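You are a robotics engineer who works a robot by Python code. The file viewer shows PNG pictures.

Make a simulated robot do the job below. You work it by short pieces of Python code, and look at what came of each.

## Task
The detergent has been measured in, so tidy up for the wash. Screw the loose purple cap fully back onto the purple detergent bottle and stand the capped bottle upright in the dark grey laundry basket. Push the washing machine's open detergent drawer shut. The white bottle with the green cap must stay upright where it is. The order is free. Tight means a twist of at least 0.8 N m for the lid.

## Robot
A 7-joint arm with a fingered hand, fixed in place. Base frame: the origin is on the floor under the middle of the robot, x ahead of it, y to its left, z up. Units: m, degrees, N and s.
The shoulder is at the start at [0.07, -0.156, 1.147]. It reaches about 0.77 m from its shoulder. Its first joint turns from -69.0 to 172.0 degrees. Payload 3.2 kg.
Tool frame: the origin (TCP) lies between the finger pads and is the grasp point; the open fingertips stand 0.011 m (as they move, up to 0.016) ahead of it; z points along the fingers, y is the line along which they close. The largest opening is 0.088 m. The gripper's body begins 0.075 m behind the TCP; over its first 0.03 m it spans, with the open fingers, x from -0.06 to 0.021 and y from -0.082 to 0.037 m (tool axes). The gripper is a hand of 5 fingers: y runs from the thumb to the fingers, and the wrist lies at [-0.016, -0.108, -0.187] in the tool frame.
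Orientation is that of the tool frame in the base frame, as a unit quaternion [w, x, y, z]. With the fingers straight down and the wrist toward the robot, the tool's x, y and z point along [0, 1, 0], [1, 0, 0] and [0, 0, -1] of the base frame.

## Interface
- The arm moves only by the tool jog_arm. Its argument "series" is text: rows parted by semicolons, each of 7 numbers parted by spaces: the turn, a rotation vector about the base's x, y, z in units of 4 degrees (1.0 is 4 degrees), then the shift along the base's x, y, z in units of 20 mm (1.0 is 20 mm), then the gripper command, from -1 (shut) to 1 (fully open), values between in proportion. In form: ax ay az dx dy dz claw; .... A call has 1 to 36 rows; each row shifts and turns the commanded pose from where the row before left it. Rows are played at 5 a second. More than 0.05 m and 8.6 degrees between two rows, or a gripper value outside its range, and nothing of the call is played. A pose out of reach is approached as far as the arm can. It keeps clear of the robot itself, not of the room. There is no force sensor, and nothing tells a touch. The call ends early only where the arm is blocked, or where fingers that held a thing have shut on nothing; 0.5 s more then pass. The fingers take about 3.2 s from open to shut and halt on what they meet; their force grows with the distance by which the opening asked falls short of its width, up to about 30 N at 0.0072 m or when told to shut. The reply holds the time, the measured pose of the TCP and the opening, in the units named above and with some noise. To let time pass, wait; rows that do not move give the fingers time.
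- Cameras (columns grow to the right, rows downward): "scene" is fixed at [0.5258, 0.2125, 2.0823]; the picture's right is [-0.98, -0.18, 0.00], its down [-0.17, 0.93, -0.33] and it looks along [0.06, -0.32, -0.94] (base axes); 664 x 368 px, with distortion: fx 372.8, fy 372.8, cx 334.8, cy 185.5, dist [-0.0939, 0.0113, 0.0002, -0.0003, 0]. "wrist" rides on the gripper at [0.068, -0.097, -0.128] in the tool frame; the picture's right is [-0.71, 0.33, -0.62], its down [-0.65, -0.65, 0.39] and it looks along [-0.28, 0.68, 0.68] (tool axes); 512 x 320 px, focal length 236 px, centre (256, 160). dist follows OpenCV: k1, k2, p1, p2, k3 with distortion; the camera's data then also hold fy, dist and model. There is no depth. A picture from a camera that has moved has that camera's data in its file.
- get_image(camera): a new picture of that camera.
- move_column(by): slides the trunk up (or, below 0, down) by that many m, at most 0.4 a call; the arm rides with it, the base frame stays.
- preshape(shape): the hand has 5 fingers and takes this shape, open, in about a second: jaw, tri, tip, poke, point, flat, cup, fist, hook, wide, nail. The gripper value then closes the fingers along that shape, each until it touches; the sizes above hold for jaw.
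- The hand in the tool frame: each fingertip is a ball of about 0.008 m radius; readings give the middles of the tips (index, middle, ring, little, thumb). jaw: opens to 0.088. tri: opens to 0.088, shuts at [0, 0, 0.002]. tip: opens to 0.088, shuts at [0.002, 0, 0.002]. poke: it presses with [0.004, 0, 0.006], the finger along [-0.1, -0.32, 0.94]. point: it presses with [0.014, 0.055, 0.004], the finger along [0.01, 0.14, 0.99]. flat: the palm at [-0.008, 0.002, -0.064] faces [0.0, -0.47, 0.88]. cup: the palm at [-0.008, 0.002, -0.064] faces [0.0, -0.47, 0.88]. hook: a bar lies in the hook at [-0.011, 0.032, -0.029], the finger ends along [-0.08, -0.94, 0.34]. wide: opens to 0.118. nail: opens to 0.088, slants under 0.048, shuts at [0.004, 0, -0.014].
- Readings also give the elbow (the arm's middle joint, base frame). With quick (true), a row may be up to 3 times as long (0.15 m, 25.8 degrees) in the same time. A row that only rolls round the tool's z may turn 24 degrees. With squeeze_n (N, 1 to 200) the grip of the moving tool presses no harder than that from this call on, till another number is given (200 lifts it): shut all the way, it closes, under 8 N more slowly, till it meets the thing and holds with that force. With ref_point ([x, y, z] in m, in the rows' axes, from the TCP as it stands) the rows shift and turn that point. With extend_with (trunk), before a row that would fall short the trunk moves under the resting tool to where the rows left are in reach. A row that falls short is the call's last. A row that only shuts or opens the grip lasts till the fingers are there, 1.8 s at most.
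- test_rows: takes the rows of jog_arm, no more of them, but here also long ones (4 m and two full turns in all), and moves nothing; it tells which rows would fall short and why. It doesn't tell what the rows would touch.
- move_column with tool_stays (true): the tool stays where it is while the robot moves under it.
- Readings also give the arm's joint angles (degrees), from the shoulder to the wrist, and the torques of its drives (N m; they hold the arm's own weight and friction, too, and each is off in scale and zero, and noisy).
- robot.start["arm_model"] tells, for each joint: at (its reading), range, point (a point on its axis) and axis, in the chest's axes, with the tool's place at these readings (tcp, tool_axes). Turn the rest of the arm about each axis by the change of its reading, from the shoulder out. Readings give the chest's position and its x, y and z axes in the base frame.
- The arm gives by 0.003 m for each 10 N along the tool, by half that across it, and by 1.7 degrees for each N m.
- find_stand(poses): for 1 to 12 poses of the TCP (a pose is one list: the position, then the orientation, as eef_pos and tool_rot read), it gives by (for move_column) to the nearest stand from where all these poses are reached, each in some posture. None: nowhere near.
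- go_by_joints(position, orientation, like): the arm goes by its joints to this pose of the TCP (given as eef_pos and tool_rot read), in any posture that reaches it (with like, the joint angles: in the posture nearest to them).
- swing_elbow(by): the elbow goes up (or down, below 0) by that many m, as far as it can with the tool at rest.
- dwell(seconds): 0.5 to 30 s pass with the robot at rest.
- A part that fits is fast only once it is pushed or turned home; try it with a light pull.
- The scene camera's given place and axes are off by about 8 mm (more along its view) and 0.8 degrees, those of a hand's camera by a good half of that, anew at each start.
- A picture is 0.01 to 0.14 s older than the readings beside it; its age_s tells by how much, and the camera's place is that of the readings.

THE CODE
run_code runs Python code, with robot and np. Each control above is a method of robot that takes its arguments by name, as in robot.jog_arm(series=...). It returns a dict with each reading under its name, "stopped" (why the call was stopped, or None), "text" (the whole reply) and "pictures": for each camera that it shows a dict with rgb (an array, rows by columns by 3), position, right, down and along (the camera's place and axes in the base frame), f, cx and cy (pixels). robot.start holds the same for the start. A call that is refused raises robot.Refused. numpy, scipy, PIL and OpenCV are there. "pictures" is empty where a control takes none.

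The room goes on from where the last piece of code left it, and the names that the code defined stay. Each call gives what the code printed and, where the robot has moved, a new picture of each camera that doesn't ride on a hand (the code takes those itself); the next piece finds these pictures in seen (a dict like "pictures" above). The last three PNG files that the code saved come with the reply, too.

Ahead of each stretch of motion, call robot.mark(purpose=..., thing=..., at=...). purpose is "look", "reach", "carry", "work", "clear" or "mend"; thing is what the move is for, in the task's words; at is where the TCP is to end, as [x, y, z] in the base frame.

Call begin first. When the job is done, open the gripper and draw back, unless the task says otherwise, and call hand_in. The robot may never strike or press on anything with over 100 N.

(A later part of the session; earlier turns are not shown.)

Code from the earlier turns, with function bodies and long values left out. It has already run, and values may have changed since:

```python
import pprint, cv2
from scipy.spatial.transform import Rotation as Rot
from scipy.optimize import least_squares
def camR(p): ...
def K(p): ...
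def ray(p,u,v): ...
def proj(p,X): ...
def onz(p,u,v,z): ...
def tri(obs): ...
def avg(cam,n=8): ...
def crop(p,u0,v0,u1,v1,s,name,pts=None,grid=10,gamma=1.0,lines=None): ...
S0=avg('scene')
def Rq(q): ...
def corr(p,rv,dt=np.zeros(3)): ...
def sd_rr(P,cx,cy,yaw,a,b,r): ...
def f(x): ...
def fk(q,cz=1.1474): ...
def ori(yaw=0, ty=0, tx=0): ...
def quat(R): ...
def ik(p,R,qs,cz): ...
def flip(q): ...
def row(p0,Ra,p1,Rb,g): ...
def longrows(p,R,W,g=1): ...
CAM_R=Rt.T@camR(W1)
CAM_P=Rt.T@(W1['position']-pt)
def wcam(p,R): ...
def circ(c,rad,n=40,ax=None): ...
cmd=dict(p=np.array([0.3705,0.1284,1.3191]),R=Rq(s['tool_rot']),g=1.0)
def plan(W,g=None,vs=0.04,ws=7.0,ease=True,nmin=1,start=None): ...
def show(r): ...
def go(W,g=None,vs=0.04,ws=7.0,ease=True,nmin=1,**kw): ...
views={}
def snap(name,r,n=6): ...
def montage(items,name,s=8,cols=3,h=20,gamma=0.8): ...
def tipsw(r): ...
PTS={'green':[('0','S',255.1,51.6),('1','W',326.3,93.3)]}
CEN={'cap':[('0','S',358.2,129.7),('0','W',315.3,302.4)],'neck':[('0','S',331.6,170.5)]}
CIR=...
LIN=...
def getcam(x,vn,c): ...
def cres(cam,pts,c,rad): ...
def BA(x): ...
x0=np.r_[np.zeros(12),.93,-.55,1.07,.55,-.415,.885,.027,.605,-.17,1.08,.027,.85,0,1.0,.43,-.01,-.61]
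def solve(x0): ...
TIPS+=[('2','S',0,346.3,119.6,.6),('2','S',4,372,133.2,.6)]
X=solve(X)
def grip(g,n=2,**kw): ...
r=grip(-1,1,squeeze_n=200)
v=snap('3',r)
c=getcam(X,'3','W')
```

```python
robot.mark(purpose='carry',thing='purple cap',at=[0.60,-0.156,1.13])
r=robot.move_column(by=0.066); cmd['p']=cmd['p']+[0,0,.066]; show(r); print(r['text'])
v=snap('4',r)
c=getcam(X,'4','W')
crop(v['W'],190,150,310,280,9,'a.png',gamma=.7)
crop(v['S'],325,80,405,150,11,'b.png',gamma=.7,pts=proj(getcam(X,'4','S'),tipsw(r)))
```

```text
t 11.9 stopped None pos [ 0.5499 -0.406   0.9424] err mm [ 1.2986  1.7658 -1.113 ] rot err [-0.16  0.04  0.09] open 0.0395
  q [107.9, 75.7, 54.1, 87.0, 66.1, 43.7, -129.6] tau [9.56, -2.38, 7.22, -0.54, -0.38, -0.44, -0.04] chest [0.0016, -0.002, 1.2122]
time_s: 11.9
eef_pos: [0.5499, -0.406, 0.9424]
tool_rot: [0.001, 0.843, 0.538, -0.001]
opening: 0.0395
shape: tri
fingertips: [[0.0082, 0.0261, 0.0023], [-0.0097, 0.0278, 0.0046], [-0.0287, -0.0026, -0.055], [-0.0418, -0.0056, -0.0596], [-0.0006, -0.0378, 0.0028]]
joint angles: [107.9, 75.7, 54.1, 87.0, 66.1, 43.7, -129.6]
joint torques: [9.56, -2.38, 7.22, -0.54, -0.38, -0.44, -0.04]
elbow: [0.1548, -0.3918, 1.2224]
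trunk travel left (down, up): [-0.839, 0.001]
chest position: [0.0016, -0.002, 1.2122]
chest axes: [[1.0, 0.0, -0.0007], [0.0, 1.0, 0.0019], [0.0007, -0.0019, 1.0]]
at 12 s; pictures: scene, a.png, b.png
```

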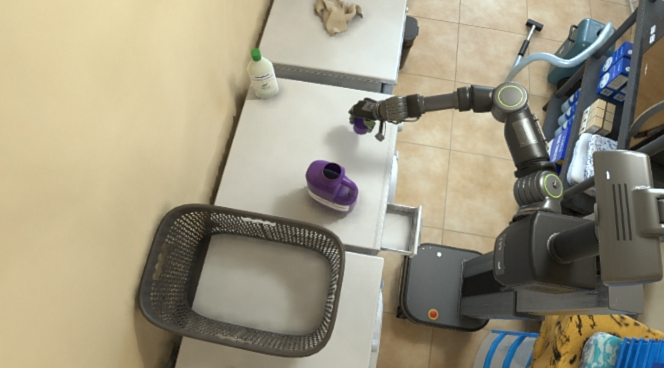

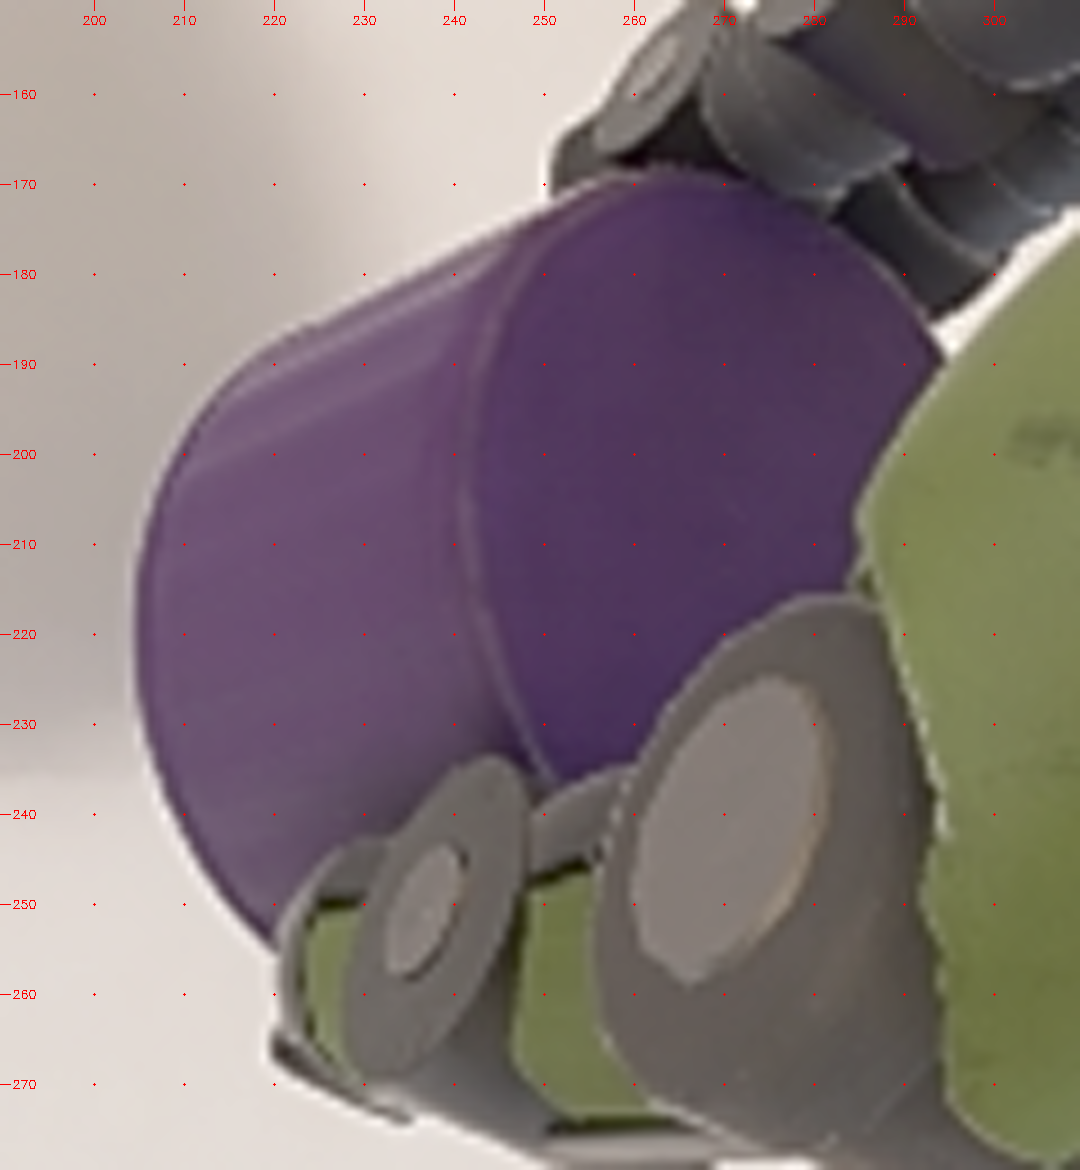

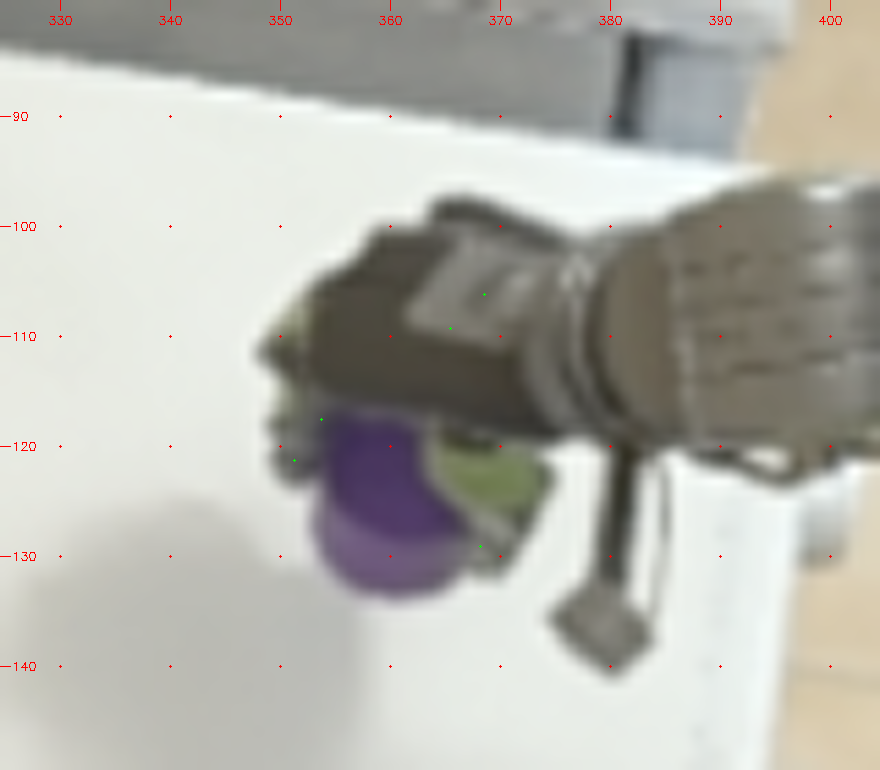

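```python
from scipy.spatial import ConvexHull
def circ3(c,ax,rad,n=120):
    ax=np.array(ax,float);ax/=np.linalg.norm(ax);a=np.cross([0,1,0],ax);a/=np.linalg.norm(a);b=np.cross(ax,a)
    t=np.linspace(0,2*np.pi,n); return np.array(c)+rad*(np.outer(np.cos(t),a)+np.outer(np.sin(t),b))
def hullsd(C,pts):
    E=ConvexHull(C).equations; return (np.array(pts)@E[:,:2].T+E[:,2]).max(1)
CH=0.0012
def capcurves(cam,b,ax,rc,h):
    ax=np.array(ax,float)/np.linalg.norm(ax)
    return [proj(cam,circ3(b,ax,rc)),proj(cam,circ3(b+ax*(h-CH),ax,rc)),proj(cam,circ3(b+ax*h,ax,rc-CH)),proj(cam,circ3(b+ax*(h-CH/2),ax,rc-CH/2))]
def capres(cam,b,ax,rc,h,sil,edge):
    C=capcurves(cam,b,ax,rc,h); o=[hullsd(np.vstack(C[:3]),sil)]
    if len(edge): o.append(hullsd(C[3],edge))
    return np.concatenate(o)
sil2=[(225,182),(240,186),(251,198),(258,221),(253,240),(211,187),(177.5,225),(181,208),(182,243),(192,254.5),(204,258.5),(220,255.3),(199,195.3)]
edge2=[(201,212),(203.5,230),(210,241.5),(217,247),(228,250.5),(203.5,197)]
o=least_squares(lambda y:capres(getcam(X,'2','W'),np.array([y[0],y[1],X[23]]),[0,0,1],y[2],y[3],sil2,edge2),[.548,-.407,.028,.04],x_scale=.01);print(o.x,o.fun.std());RC,HC=o.x[2:]
def fitcap(vn,sil,edge,silS=None,show_=True):
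    v=views[vn];p=np.array(v['r']['eef_pos']);R=Rq(v['r']['tool_rot']);cw=getcam(X,vn,'W');cs=getcam(X,vn,'S')
    def f(y):
        o=[capres(cw,y[:3],[y[3],y[4],1],RC,HC,sil,edge)]
        if silS: o.append(capres(cs,y[:3],[y[3],y[4],1],RC,HC,silS,[]))
        return np.concatenate(o)
    o=least_squares(f,np.r_[p-[0,0,.025],0,0],x_scale=.01);y=o.x;ax=np.array([y[3],y[4],1]);ax/=np.linalg.norm(ax)
    sd=np.sqrt(np.diag(np.linalg.inv(o.jac.T@o.jac)))*.4
    print(vn,'bottom',y[:3],'axis',ax,'rms',o.fun.std().round(2),'sd',sd);print('   in tool: bottom',R.T@(y[:3]-p),'axis',R.T@ax)
    return y[:3],ax,R.T@(y[:3]-p),R.T@ax
sil4=[(204.5,219),(206,207),(210,197.5),(216,190.5),(224,185.5),(236,179),(250,172),(258,168.6),(266,167.8),(275,170.3),(285,177.5),(293,187.5),(206,233),(211,245),(219,254.5)]
edge4=[(241,205),(242,194),(245,183),(251,174.5),(242.5,216),(246,227),(250,235)]
b,ax,bt,at=fitcap('4',sil4,edge4,[(352.8,127),(355,131.5),(360.5,134),(365,132.7)])
fitcap('3',[(207,219),(209.5,205),(216,193),(228,184),(245,175),(256,168.7),(265,167.5),(280,172),(295,187),(209,235),(215,247),(223,255)],[(243.3,200),(244,213),(248,226),(253,235),(246,184)])
crop(v['W'],190,150,310,280,9,'a.png',gamma=.7,lines=capcurves(getcam(X,'4','W'),b,ax,RC,HC)[::3])
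NECK=X[19:22].copy()
for yaw in (15,20,25):
    W=[([.56,-.33,1.12],ori(-10)),([.6,-.156,1.16],ori(yaw)),([.6,-.156,1.125],ori(yaw)),([.6,-.156,1.125],ori(-40)),([.6,-.156,1.125],ori(-95))]
    print(yaw,robot.test_rows(series=longrows(cmd['p'],cmd['R'],W,-1))['text'])
```

```text
[ 0.5485 -0.4074  0.0278  0.041 ] 0.5481205570861419
4 bottom [ 0.5422 -0.4042  0.9167] axis [-0.0343 -0.0371  0.9987] rms 0.35 sd [0.0003 0.0003 0.0004 0.0055 0.0039]
   in tool: bottom [-0.0016 -0.0078  0.0257] axis [-0.0509 -0.0148 -0.9986]
3 bottom [ 0.5432 -0.4056  0.8534] axis [-0.0187 -0.0187  0.9996] rms 0.47 sd [0.0003 0.0003 0.0005 0.0065 0.0047]
   in tool: bottom [-0.0021 -0.0047  0.0251] axis [-0.0287 -0.0068 -0.9996]
15 every row is in reach
fingertips at the last pose, as now bent (base frame): [[0.607, -0.181, 1.122], [0.588, -0.182, 1.121], [0.573, -0.148, 1.181], [0.559, -0.146, 1.185], [0.603, -0.117, 1.122]]
20 every row is in reach
fingertips at the last pose, as now bent (base frame): [[0.607, -0.181, 1.122], [0.588, -0.182, 1.121], [0.573, -0.148, 1.181], [0.559, -0.146, 1.185], [0.603, -0.117, 1.122]]
25 would fall short: row 2, 3 (row 2: joint 7 at its end (1 is at the shoulder); short by 0.02 m and 4.0 degrees; another posture of the arm reaches the last pose; with extend_with the robot looks for a place from which the rows are in reach)
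fingertips at the last pose, as now bent (base frame): [[0.607, -0.181, 1.122], [0.588, -0.182, 1.121], [0.573, -0.148, 1.181], [0.559, -0.146, 1.185], [0.603, -0.117, 1.122]]
at 12 s; pictures: scene, a.png
```

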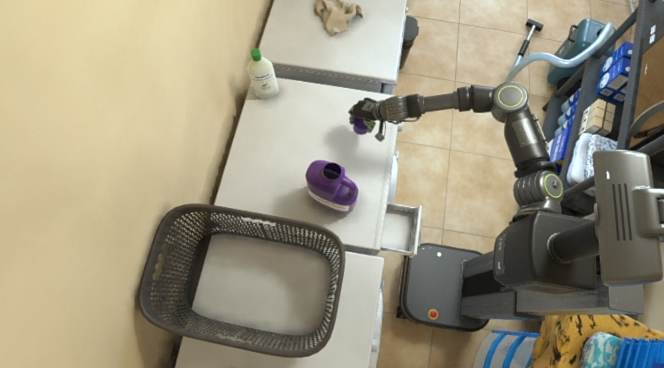

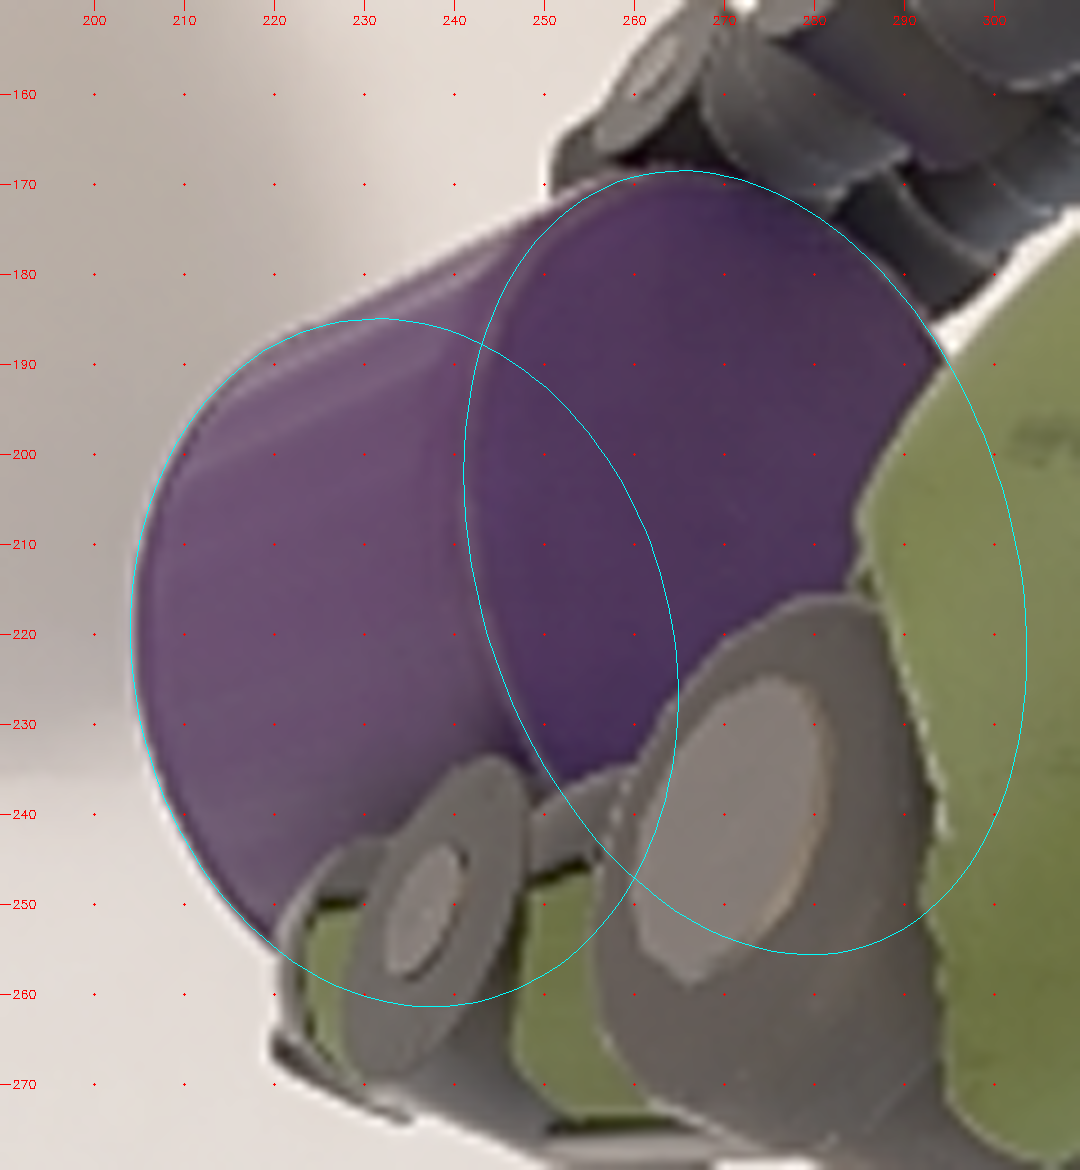

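```python
def level(at):
    at=np.array(at)/np.linalg.norm(at); w=np.cross(at,[0,0,-1.]); return Rot.from_rotvec(w/np.linalg.norm(w)*np.arcsin(np.linalg.norm(w))).as_matrix()
def cappose(b,yaw,bt,at):
    R=ori(yaw)@level(at); return np.array(b)-R@bt,R
at_use=np.array([-0.045,-0.013,-1])
p,R=cappose(NECK+[0,-.002,.028],17,bt,at_use); print(p,R@at_use)
r=go([([.56,-.37,1.07],ori(-17)),([.585,-.27,1.165],ori(0)@level(at_use)),(p,R)])
v=snap('5',r)
c=getcam(X,'5','W'); pw=np.array(r['eef_pos']);Rw=Rq(r['tool_rot'])
crop(v['W'],160,150,310,290,8,'a.png',gamma=.7)
crop(v['W'],160,150,310,290,8,'b.png',gamma=.7,lines=capcurves(c,pw+Rw@bt,Rw@at,RC,HC)[::3]+[proj(c,circ(NECK,X[22]))])
c=getcam(X,'5','S')
crop(v['S'],295,125,375,220,11,'c.png',gamma=.7,lines=capcurves(c,pw+Rw@bt,Rw@at,RC,HC)[::3]+[proj(c,circ(NECK,X[22]))])
print(r['text'])
```

```text
[ 0.6049 -0.1535  1.1588] [-0.     -0.      1.0011]
t 14.8 stopped None pos [ 0.6074 -0.1522  1.1605] err mm [2.4764 1.256  1.7075] rot err [ 0.14  0.07 -0.17] open 0.0381
  q [119.4, 46.8, 72.6, 79.6, 97.1, 63.6, -164.9] tau [10.27, -2.75, 5.71, -0.34, 0.12, -0.79, 0.1] chest [0.0012, -0.0018, 1.2121]
time_s: 14.8
eef_pos: [0.6074, -0.1522, 1.1605]
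tool_rot: [0.013, 0.596, 0.803, -0.018]
opening: 0.0381
shape: tri
fingertips: [[0.0099, 0.0252, 0.0023], [-0.0097, 0.0278, 0.003], [-0.0284, -0.003, -0.0562], [-0.0418, -0.0056, -0.0596], [-0.0027, -0.0383, 0.0017]]
joint angles: [119.4, 46.8, 72.6, 79.6, 97.1, 63.6, -164.9]
joint torques: [10.27, -2.75, 5.71, -0.34, 0.12, -0.79, 0.1]
elbow: [0.2409, -0.3175, 1.2997]
joints allow a turn about the tool's z of: [100.0, 0.0]
trunk travel left (down, up): [-0.839, 0.001]
chest position: [0.0012, -0.0018, 1.2121]
chest axes: [[1.0, -0.0003, -0.0004], [0.0003, 1.0, 0.0017], [0.0004, -0.0017, 1.0]]
at 16 s; pictures: scene, a.png, b.png, c.png
```

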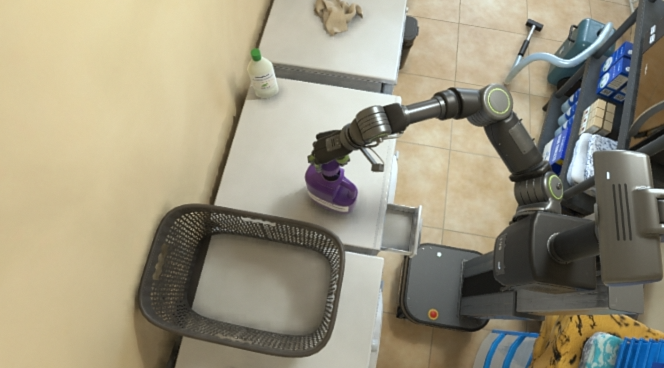

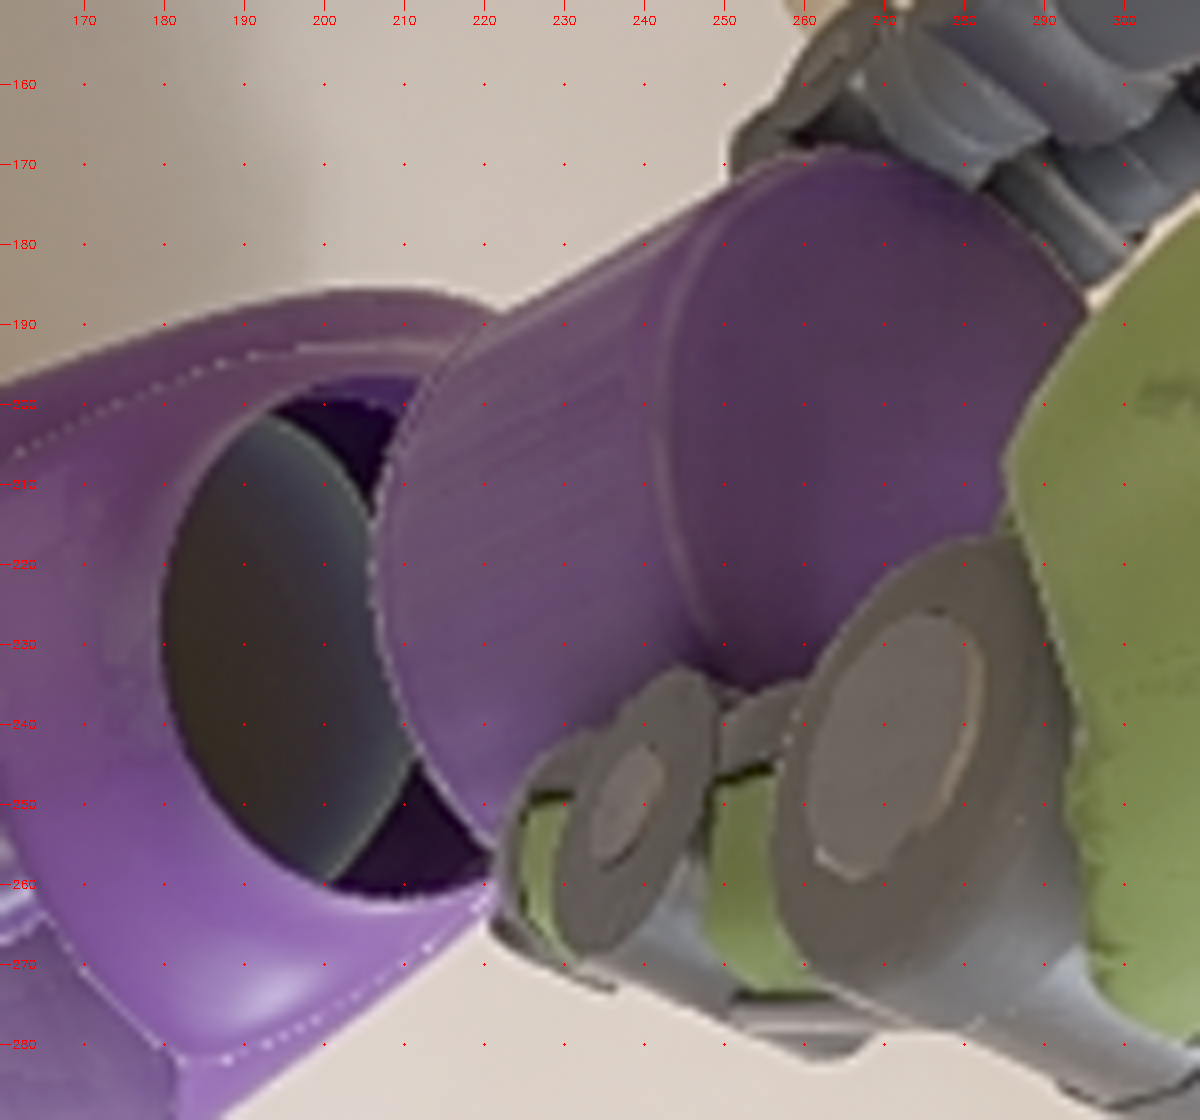

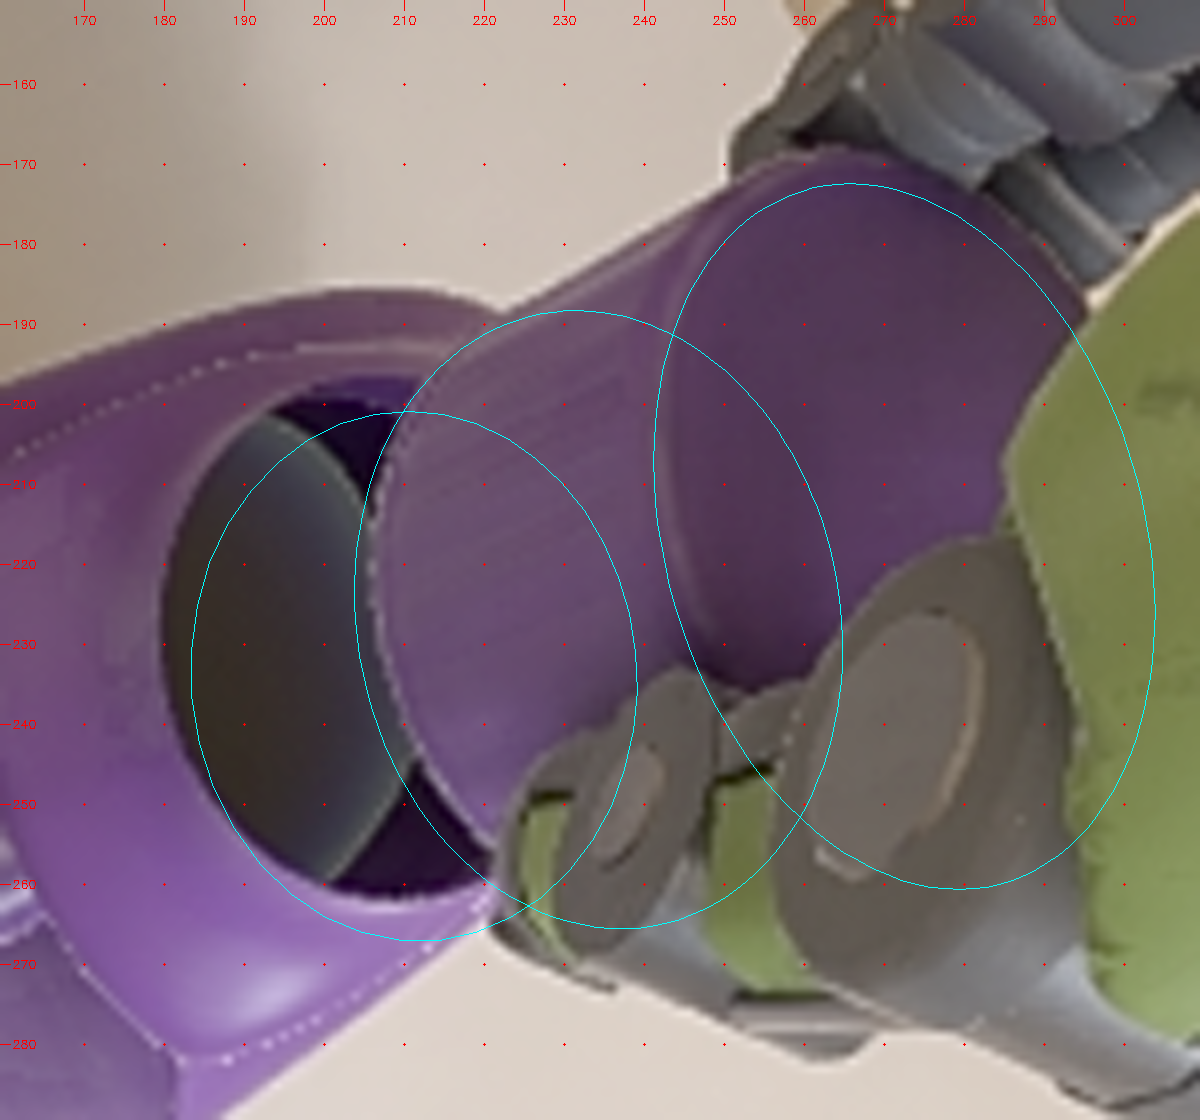

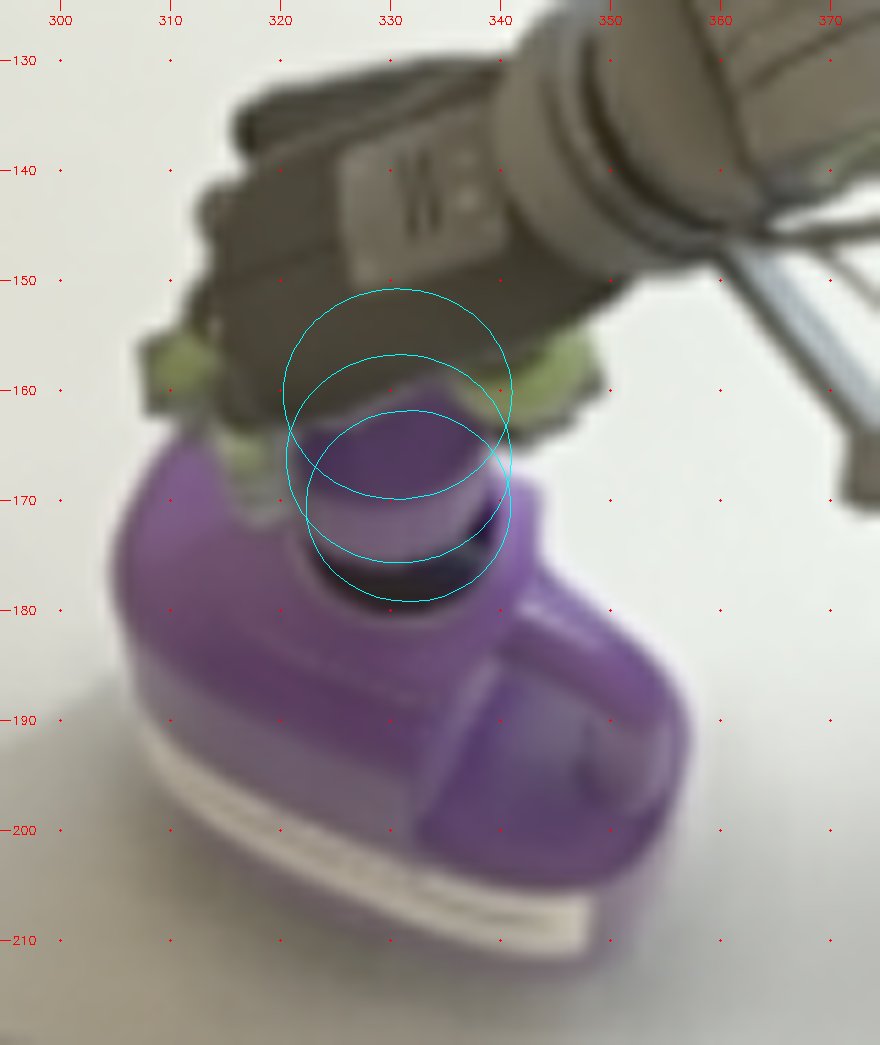

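```python
Sn=avg('scene',10);Wn=avg('wrist',10)
print(Wn['position'],views['5']['W']['position'], wcam(pw,Rw)['position'])
def shift(A,B,box):
    u0,v0,u1,v1=box
    a=cv2.cvtColor(A['rgb'],cv2.COLOR_RGB2GRAY).astype(np.float32)[v0:v1,u0:u1];b=cv2.cvtColor(B['rgb'],cv2.COLOR_RGB2GRAY).astype(np.float32)
    M=np.array([[1,0,u0],[0,1,v0]],np.float32);cc,M=cv2.findTransformECC(a,b,M,cv2.MOTION_TRANSLATION,(3,100,1e-6),None,1);return (M[:,2]-[u0,v0]).round(2),round(cc,3)
for n,box in dict(white=(240,40,285,105),basket=(135,200,260,350),label=(325,195,360,216),left=(300,170,316,196),handle=(342,176,360,200),drawer=(400,198,426,230)).items():
    print(n,[shift(S0,B,box) for B in (views['1']['S'],views['4']['S'],views['5']['S'],Sn)])
montage([(views['4']['S'],331,186,None),(Sn,331,186,None)],'a.png',s=11,cols=2,h=38,gamma=.8)
crop(Wn,0,0,512,320,3,'b.png',grid=50,gamma=.8)
```

```text
[ 0.4954 -0.1097  1.2852] [ 0.4954 -0.1097  1.2852] [ 0.496  -0.1103  1.2834]
white [(array([ 0.01, -0.  ]), 0.999), (array([ 0.02, -0.03]), 1.0), (array([ 0.02, -0.04]), 0.999), (array([ 0.02, -0.04]), 0.999)]
basket [(array([-0.01, -0.01]), 1.0), (array([-0., -0.]), 1.0), (array([0.02, 0.03]), 0.996), (array([0.01, 0.02]), 0.996)]
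label [(array([0.04, 0.01]), 0.996), (array([ 0.  , -0.02]), 1.0), (array([-0.3,  0.7]), 0.964), (array([-0.37,  0.78]), 0.964)]
left [(array([0.02, 0.02]), 1.0), (array([ 0.03, -0.01]), 0.999), (array([-0.66,  0.95]), 0.996), (array([-0.72,  0.98]), 0.996)]
handle [(array([ 0.02, -0.15]), 0.99), (array([-0.12, -0.08]), 0.997), (array([-0.47,  0.94]), 0.986), (array([-0.57,  1.  ]), 0.985)]
drawer [(array([-0.08,  0.14]), 0.92), (array([-0.04,  0.06]), 0.99), (array([ 0.12, -0.06]), 0.943), (array([ 0.13, -0.06]), 0.943)]
at 16 s; pictures: a.png, b.png
```

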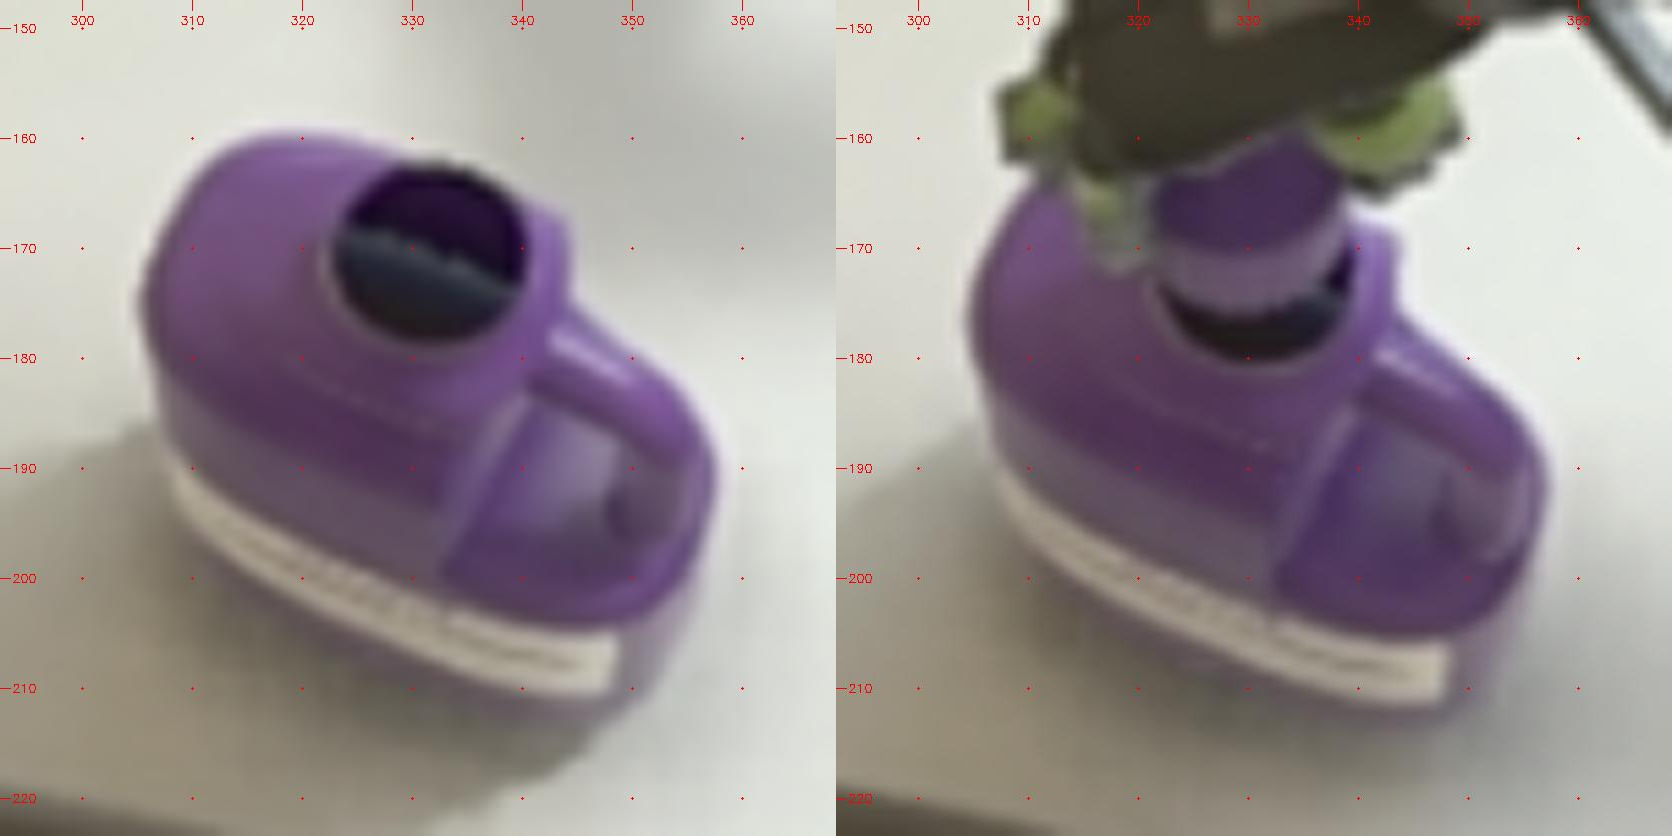

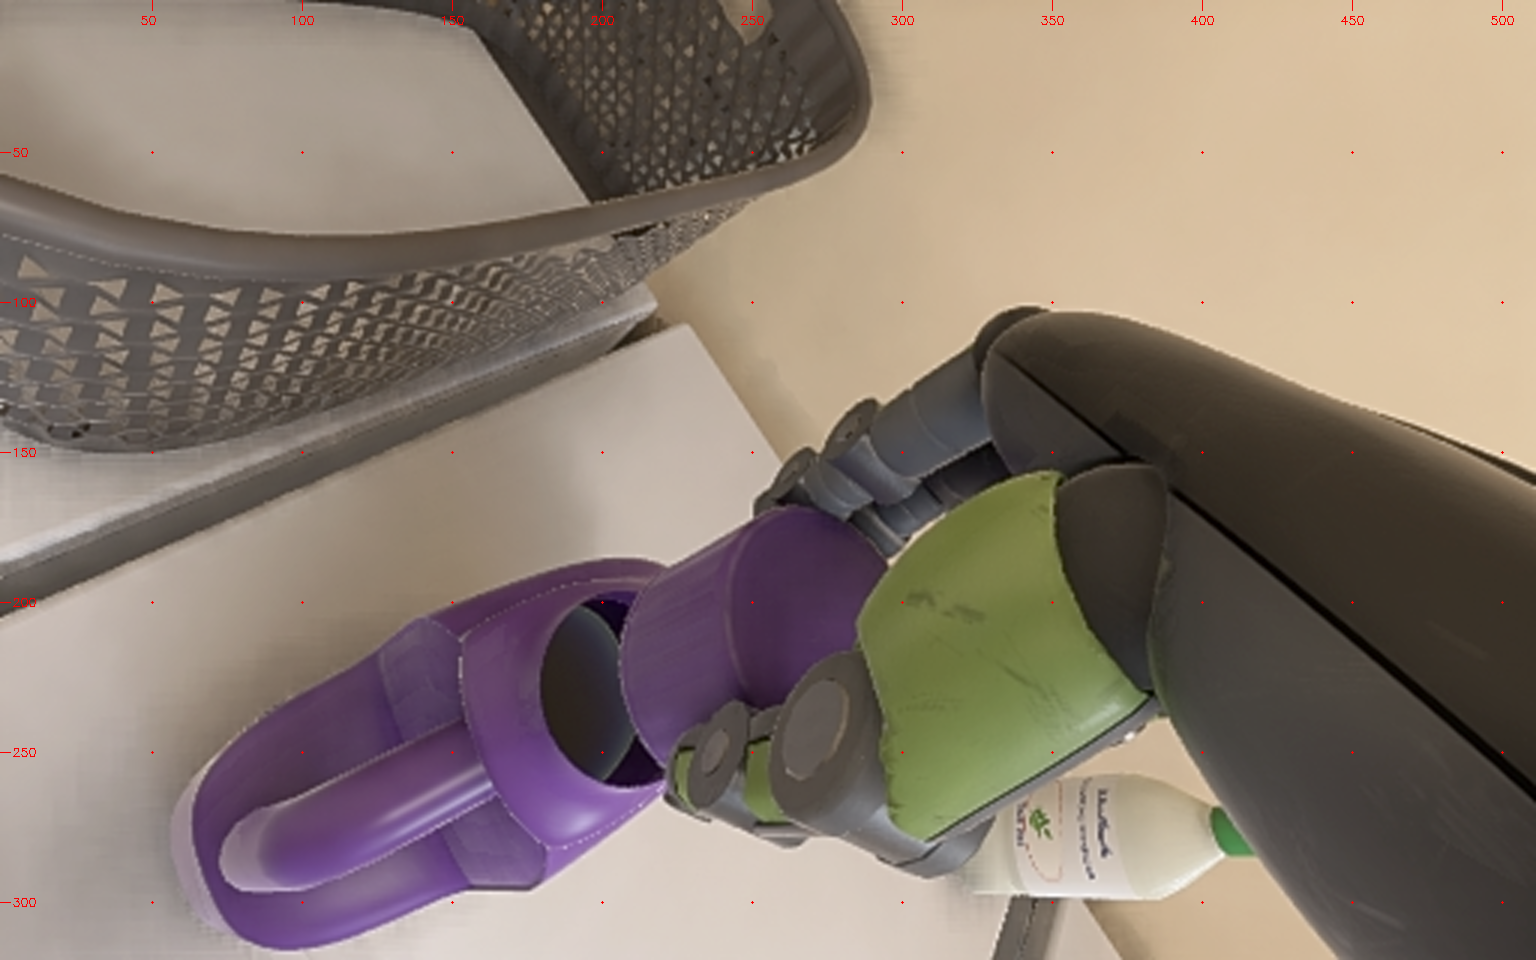

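```python
robot.mark(purpose='mend',thing='purple cap',at=list(map(float,cmd['p']+[0,0,.01])))
r=go([(cmd['p']+[0,0,.010],cmd['R'])],nmin=2)
v=snap('6',r); Sn=v['S']
for n,box in dict(label=(325,195,360,216),left=(300,170,316,196),handle=(342,176,360,200)).items(): print(n,shift(S0,Sn,box))
def toolfromcam(Wp):
    R=camR(Wp)@CAM_R.T; U,_,Vt=np.linalg.svd(R); R=U@Vt; return np.array(Wp['position'])-R@CAM_P,R
c=getcam(X,'6','W'); pw,Rw=toolfromcam(v['W']); print(pw)
crop(v['W'],160,150,310,290,8,'a.png',gamma=.7)
crop(v['W'],160,150,310,290,8,'b.png',gamma=.7,lines=capcurves(c,pw+Rw@bt,Rw@at,RC,HC)[::3]+[proj(c,circ(NECK,X[22]))])
c=getcam(X,'6','S')
crop(v['S'],295,125,375,220,11,'c.png',gamma=.7,lines=capcurves(c,pw+Rw@bt,Rw@at,RC,HC)[::3]+[proj(c,circ(NECK,X[22]))])
print(r['text'])
```

```text
t 16.5 stopped None pos [ 0.6071 -0.152   1.1689] err mm [2.1764 1.456  0.1075] rot err [ 0.16 -0.09 -0.07] open 0.0367
  q [120.1, 46.9, 73.0, 79.4, 97.5, 64.4, -165.2] tau [12.15, -1.46, 6.74, -1.47, -0.24, -0.73, 0.06] chest [0.0013, -0.0017, 1.212]
label (array([-0.3 ,  0.76]), 0.959)
left (array([-0.6,  0.8]), 0.997)
handle (array([-0.52,  0.7 ]), 0.989)
[ 0.6055 -0.1523  1.172 ]
time_s: 16.5
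eef_pos: [0.6071, -0.152, 1.1689]
tool_rot: [0.014, 0.595, 0.803, -0.017]
opening: 0.0367
shape: tri
fingertips: [[0.0088, 0.0243, 0.003], [-0.0099, 0.0258, 0.0034], [-0.0284, -0.003, -0.0562], [-0.0418, -0.0056, -0.0596], [0.0015, -0.0405, 0.002]]
joint angles: [120.1, 46.9, 73.0, 79.4, 97.5, 64.4, -165.2]
joint torques: [12.15, -1.46, 6.74, -1.47, -0.24, -0.73, 0.06]
elbow: [0.2417, -0.3183, 1.3006]
joints allow a turn about the tool's z of: [100.0, 0.0]
trunk travel left (down, up): [-0.839, 0.001]
chest position: [0.0013, -0.0017, 1.212]
chest axes: [[1.0, 0.0002, -0.0008], [-0.0001, 1.0, 0.0014], [0.0008, -0.0014, 1.0]]
at 17 s; pictures: scene, a.png, b.png, c.png
```

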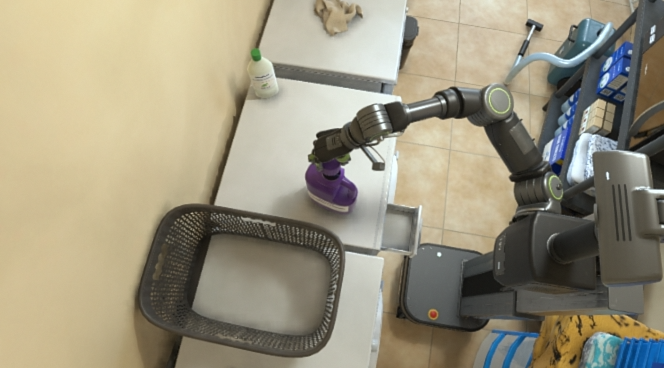

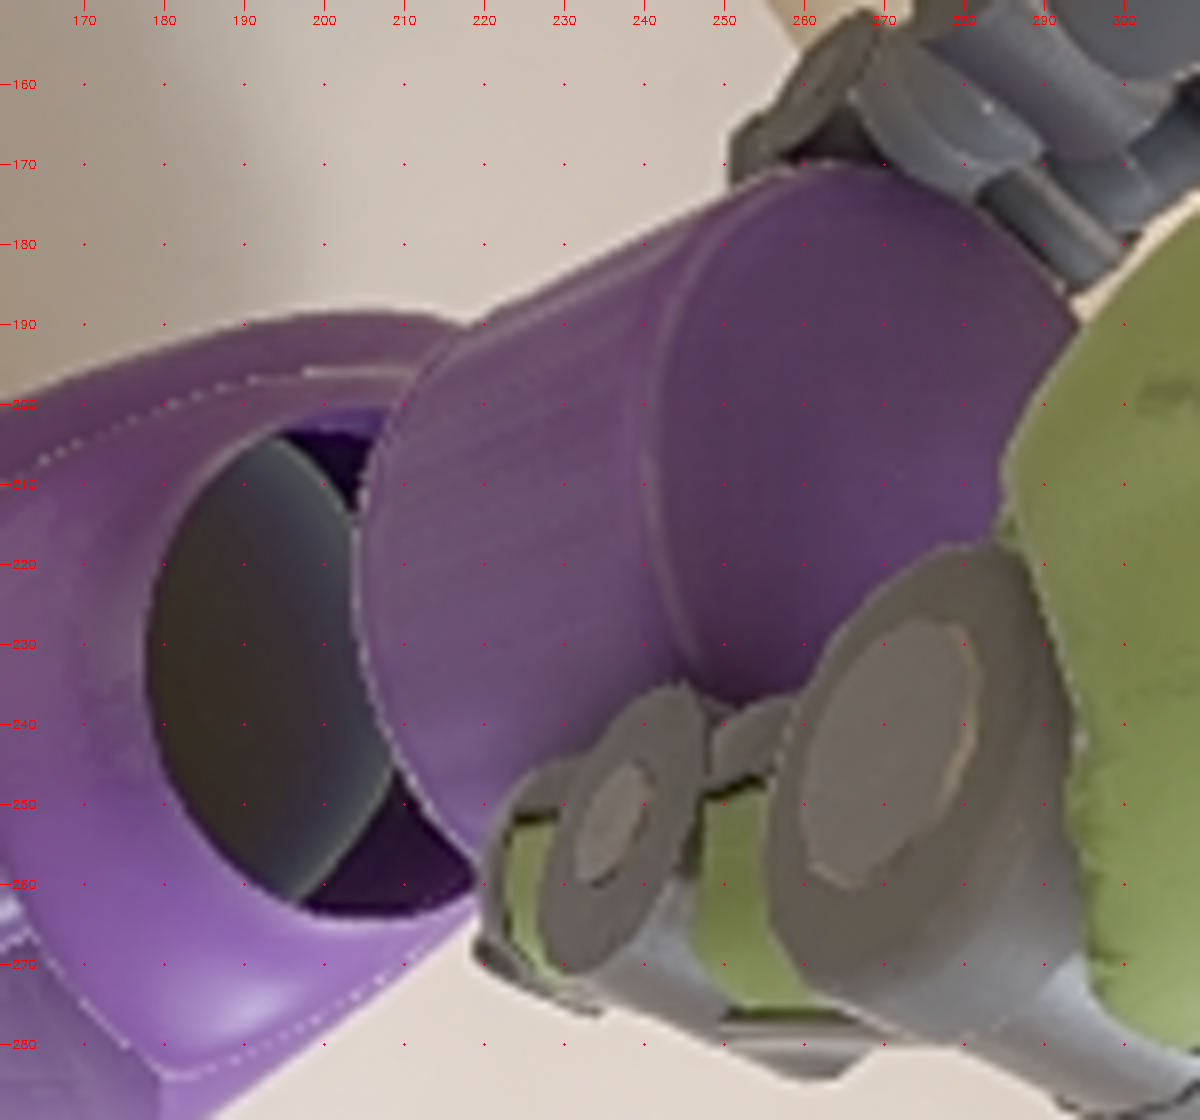

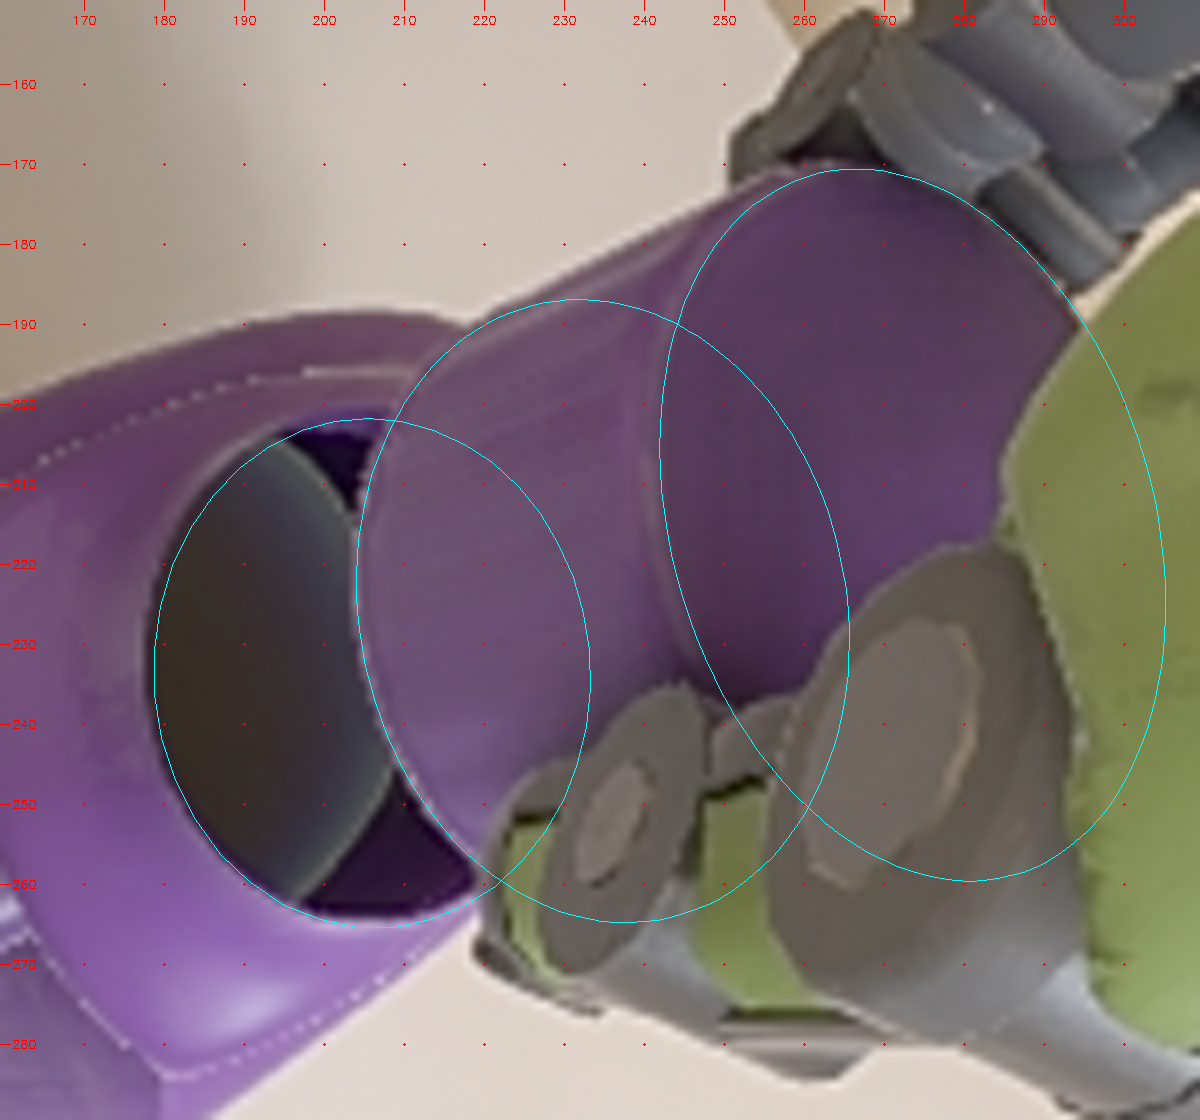

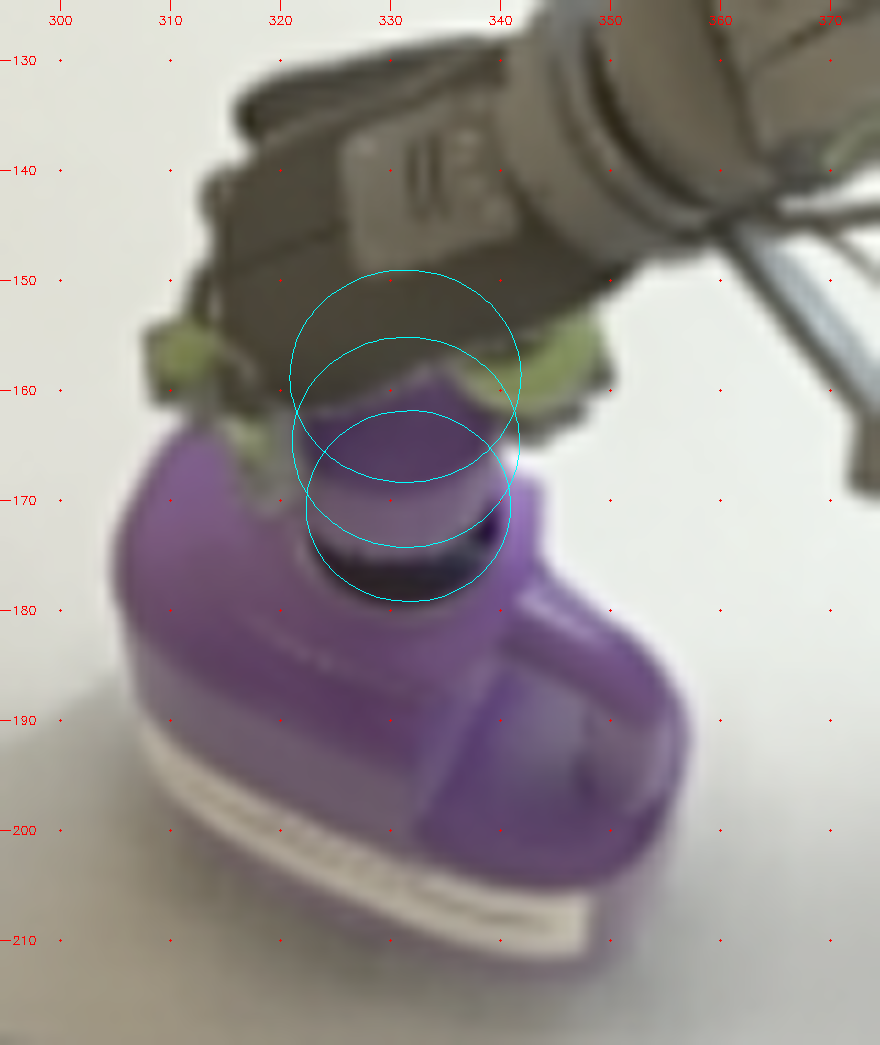

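```python
for vn,vv in views.items():
    Rr=Rq(vv['r']['tool_rot']);print(vn,Rr.T@(vv['W']['position']-np.array(vv['r']['eef_pos'])),np.degrees(Rot.from_matrix(CAM_R.T@Rr.T@camR(vv['W'])).as_rotvec()))
def fitboth(vn,sil,edge,neckW,silS,edgeS,neckS):
    v=views[vn];p=np.array(v['r']['eef_pos']);R=Rq(v['r']['tool_rot']);cw0=getcam(X,vn,'W');cs=getcam(X,vn,'S')
    def f(y):
        cw=dict(cw0);cw['position']=cw0['position']+y[9:12]
        return np.concatenate([capres(cw,y[:3],[y[3],y[4],1],RC,HC,sil,edge)/.5,capres(cs,y[:3],[y[3],y[4],1],RC,HC,silS,edgeS)/.4,
            hullsd(proj(cw,circ(y[5:8],y[8],120)),neckW)/.5,(proj(cs,y[5:8])[0]-neckS)/.3,[(y[8]-X[22])/.0003,(y[7]-X[21])/.001],y[9:12]/.002])
    o=least_squares(f,np.r_[p-[0,0,.025],0,0,NECK,X[22],0,0,0],x_scale=.01);y=o.x;ax=np.array([y[3],y[4],1]);ax/=np.linalg.norm(ax)
    print('cap bottom',y[:3],'axis',ax,'neck',y[5:9],'dcam',y[9:],'rms',o.fun.std());print(' in tool',R.T@(y[:3]-p),R.T@ax)
    return y[:3],ax,y[5:8],R.T@(y[:3]-p),R.T@ax
b6,ax6,N6,bt6,at6=fitboth('6',[(203.8,221),(205.2,209),(209,199.5),(216,191.5),(226,186),(238,179.3),(250,173),(263,169.2),(274,171.3),(285,179),(293.5,189),(205.5,235),(210,247),(218,257)],
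 [(240.3,207),(241.3,195),(244.5,184),(250,176),(242,220),(246,231.5)],
 [(177.3,231),(179,219),(184,209.5),(192,203),(203,200.3),(179.5,245),(186,256),(196,262.5),(207,264.3),(217,261.7)],
 [(331,175.2),(325,173.2),(337.5,172.3),(321.3,168)],[(331,169.2),(325,167.2)],[331.6-.52,170.5+.77])
```

```text
0 [ 0.0671 -0.0961 -0.1246] [ 0.0073 -0.005  -0.0088]
1 [ 0.0665 -0.0967 -0.1274] [-0.1254 -0.1271 -0.0604]
2 [ 0.0658 -0.0966 -0.1264] [-0.0501 -0.1453  0.0192]
3 [ 0.0674 -0.096  -0.1264] [-0.0563 -0.1124 -0.0474]
4 [ 0.0663 -0.0983 -0.1262] [-0.019  -0.0935  0.0392]
5 [ 0.0678 -0.0966 -0.1264] [ 0.1234 -0.0344 -0.2044]
6 [ 0.0671 -0.0976 -0.1278] [-0.0603 -0.0781 -0.0337]
cap bottom [ 0.5995 -0.1557  1.1453] axis [-0.0028 -0.0001  1.    ] neck [ 0.5984 -0.1538  1.1053  0.0263] dcam [ 0.0008  0.0009 -0.0005] rms 0.621801049672264
 in tool [-0.0003 -0.008   0.0237] [-0.042  -0.0134 -0.999 ]
at 17 s; pictures: none, as the robot has not moved
```

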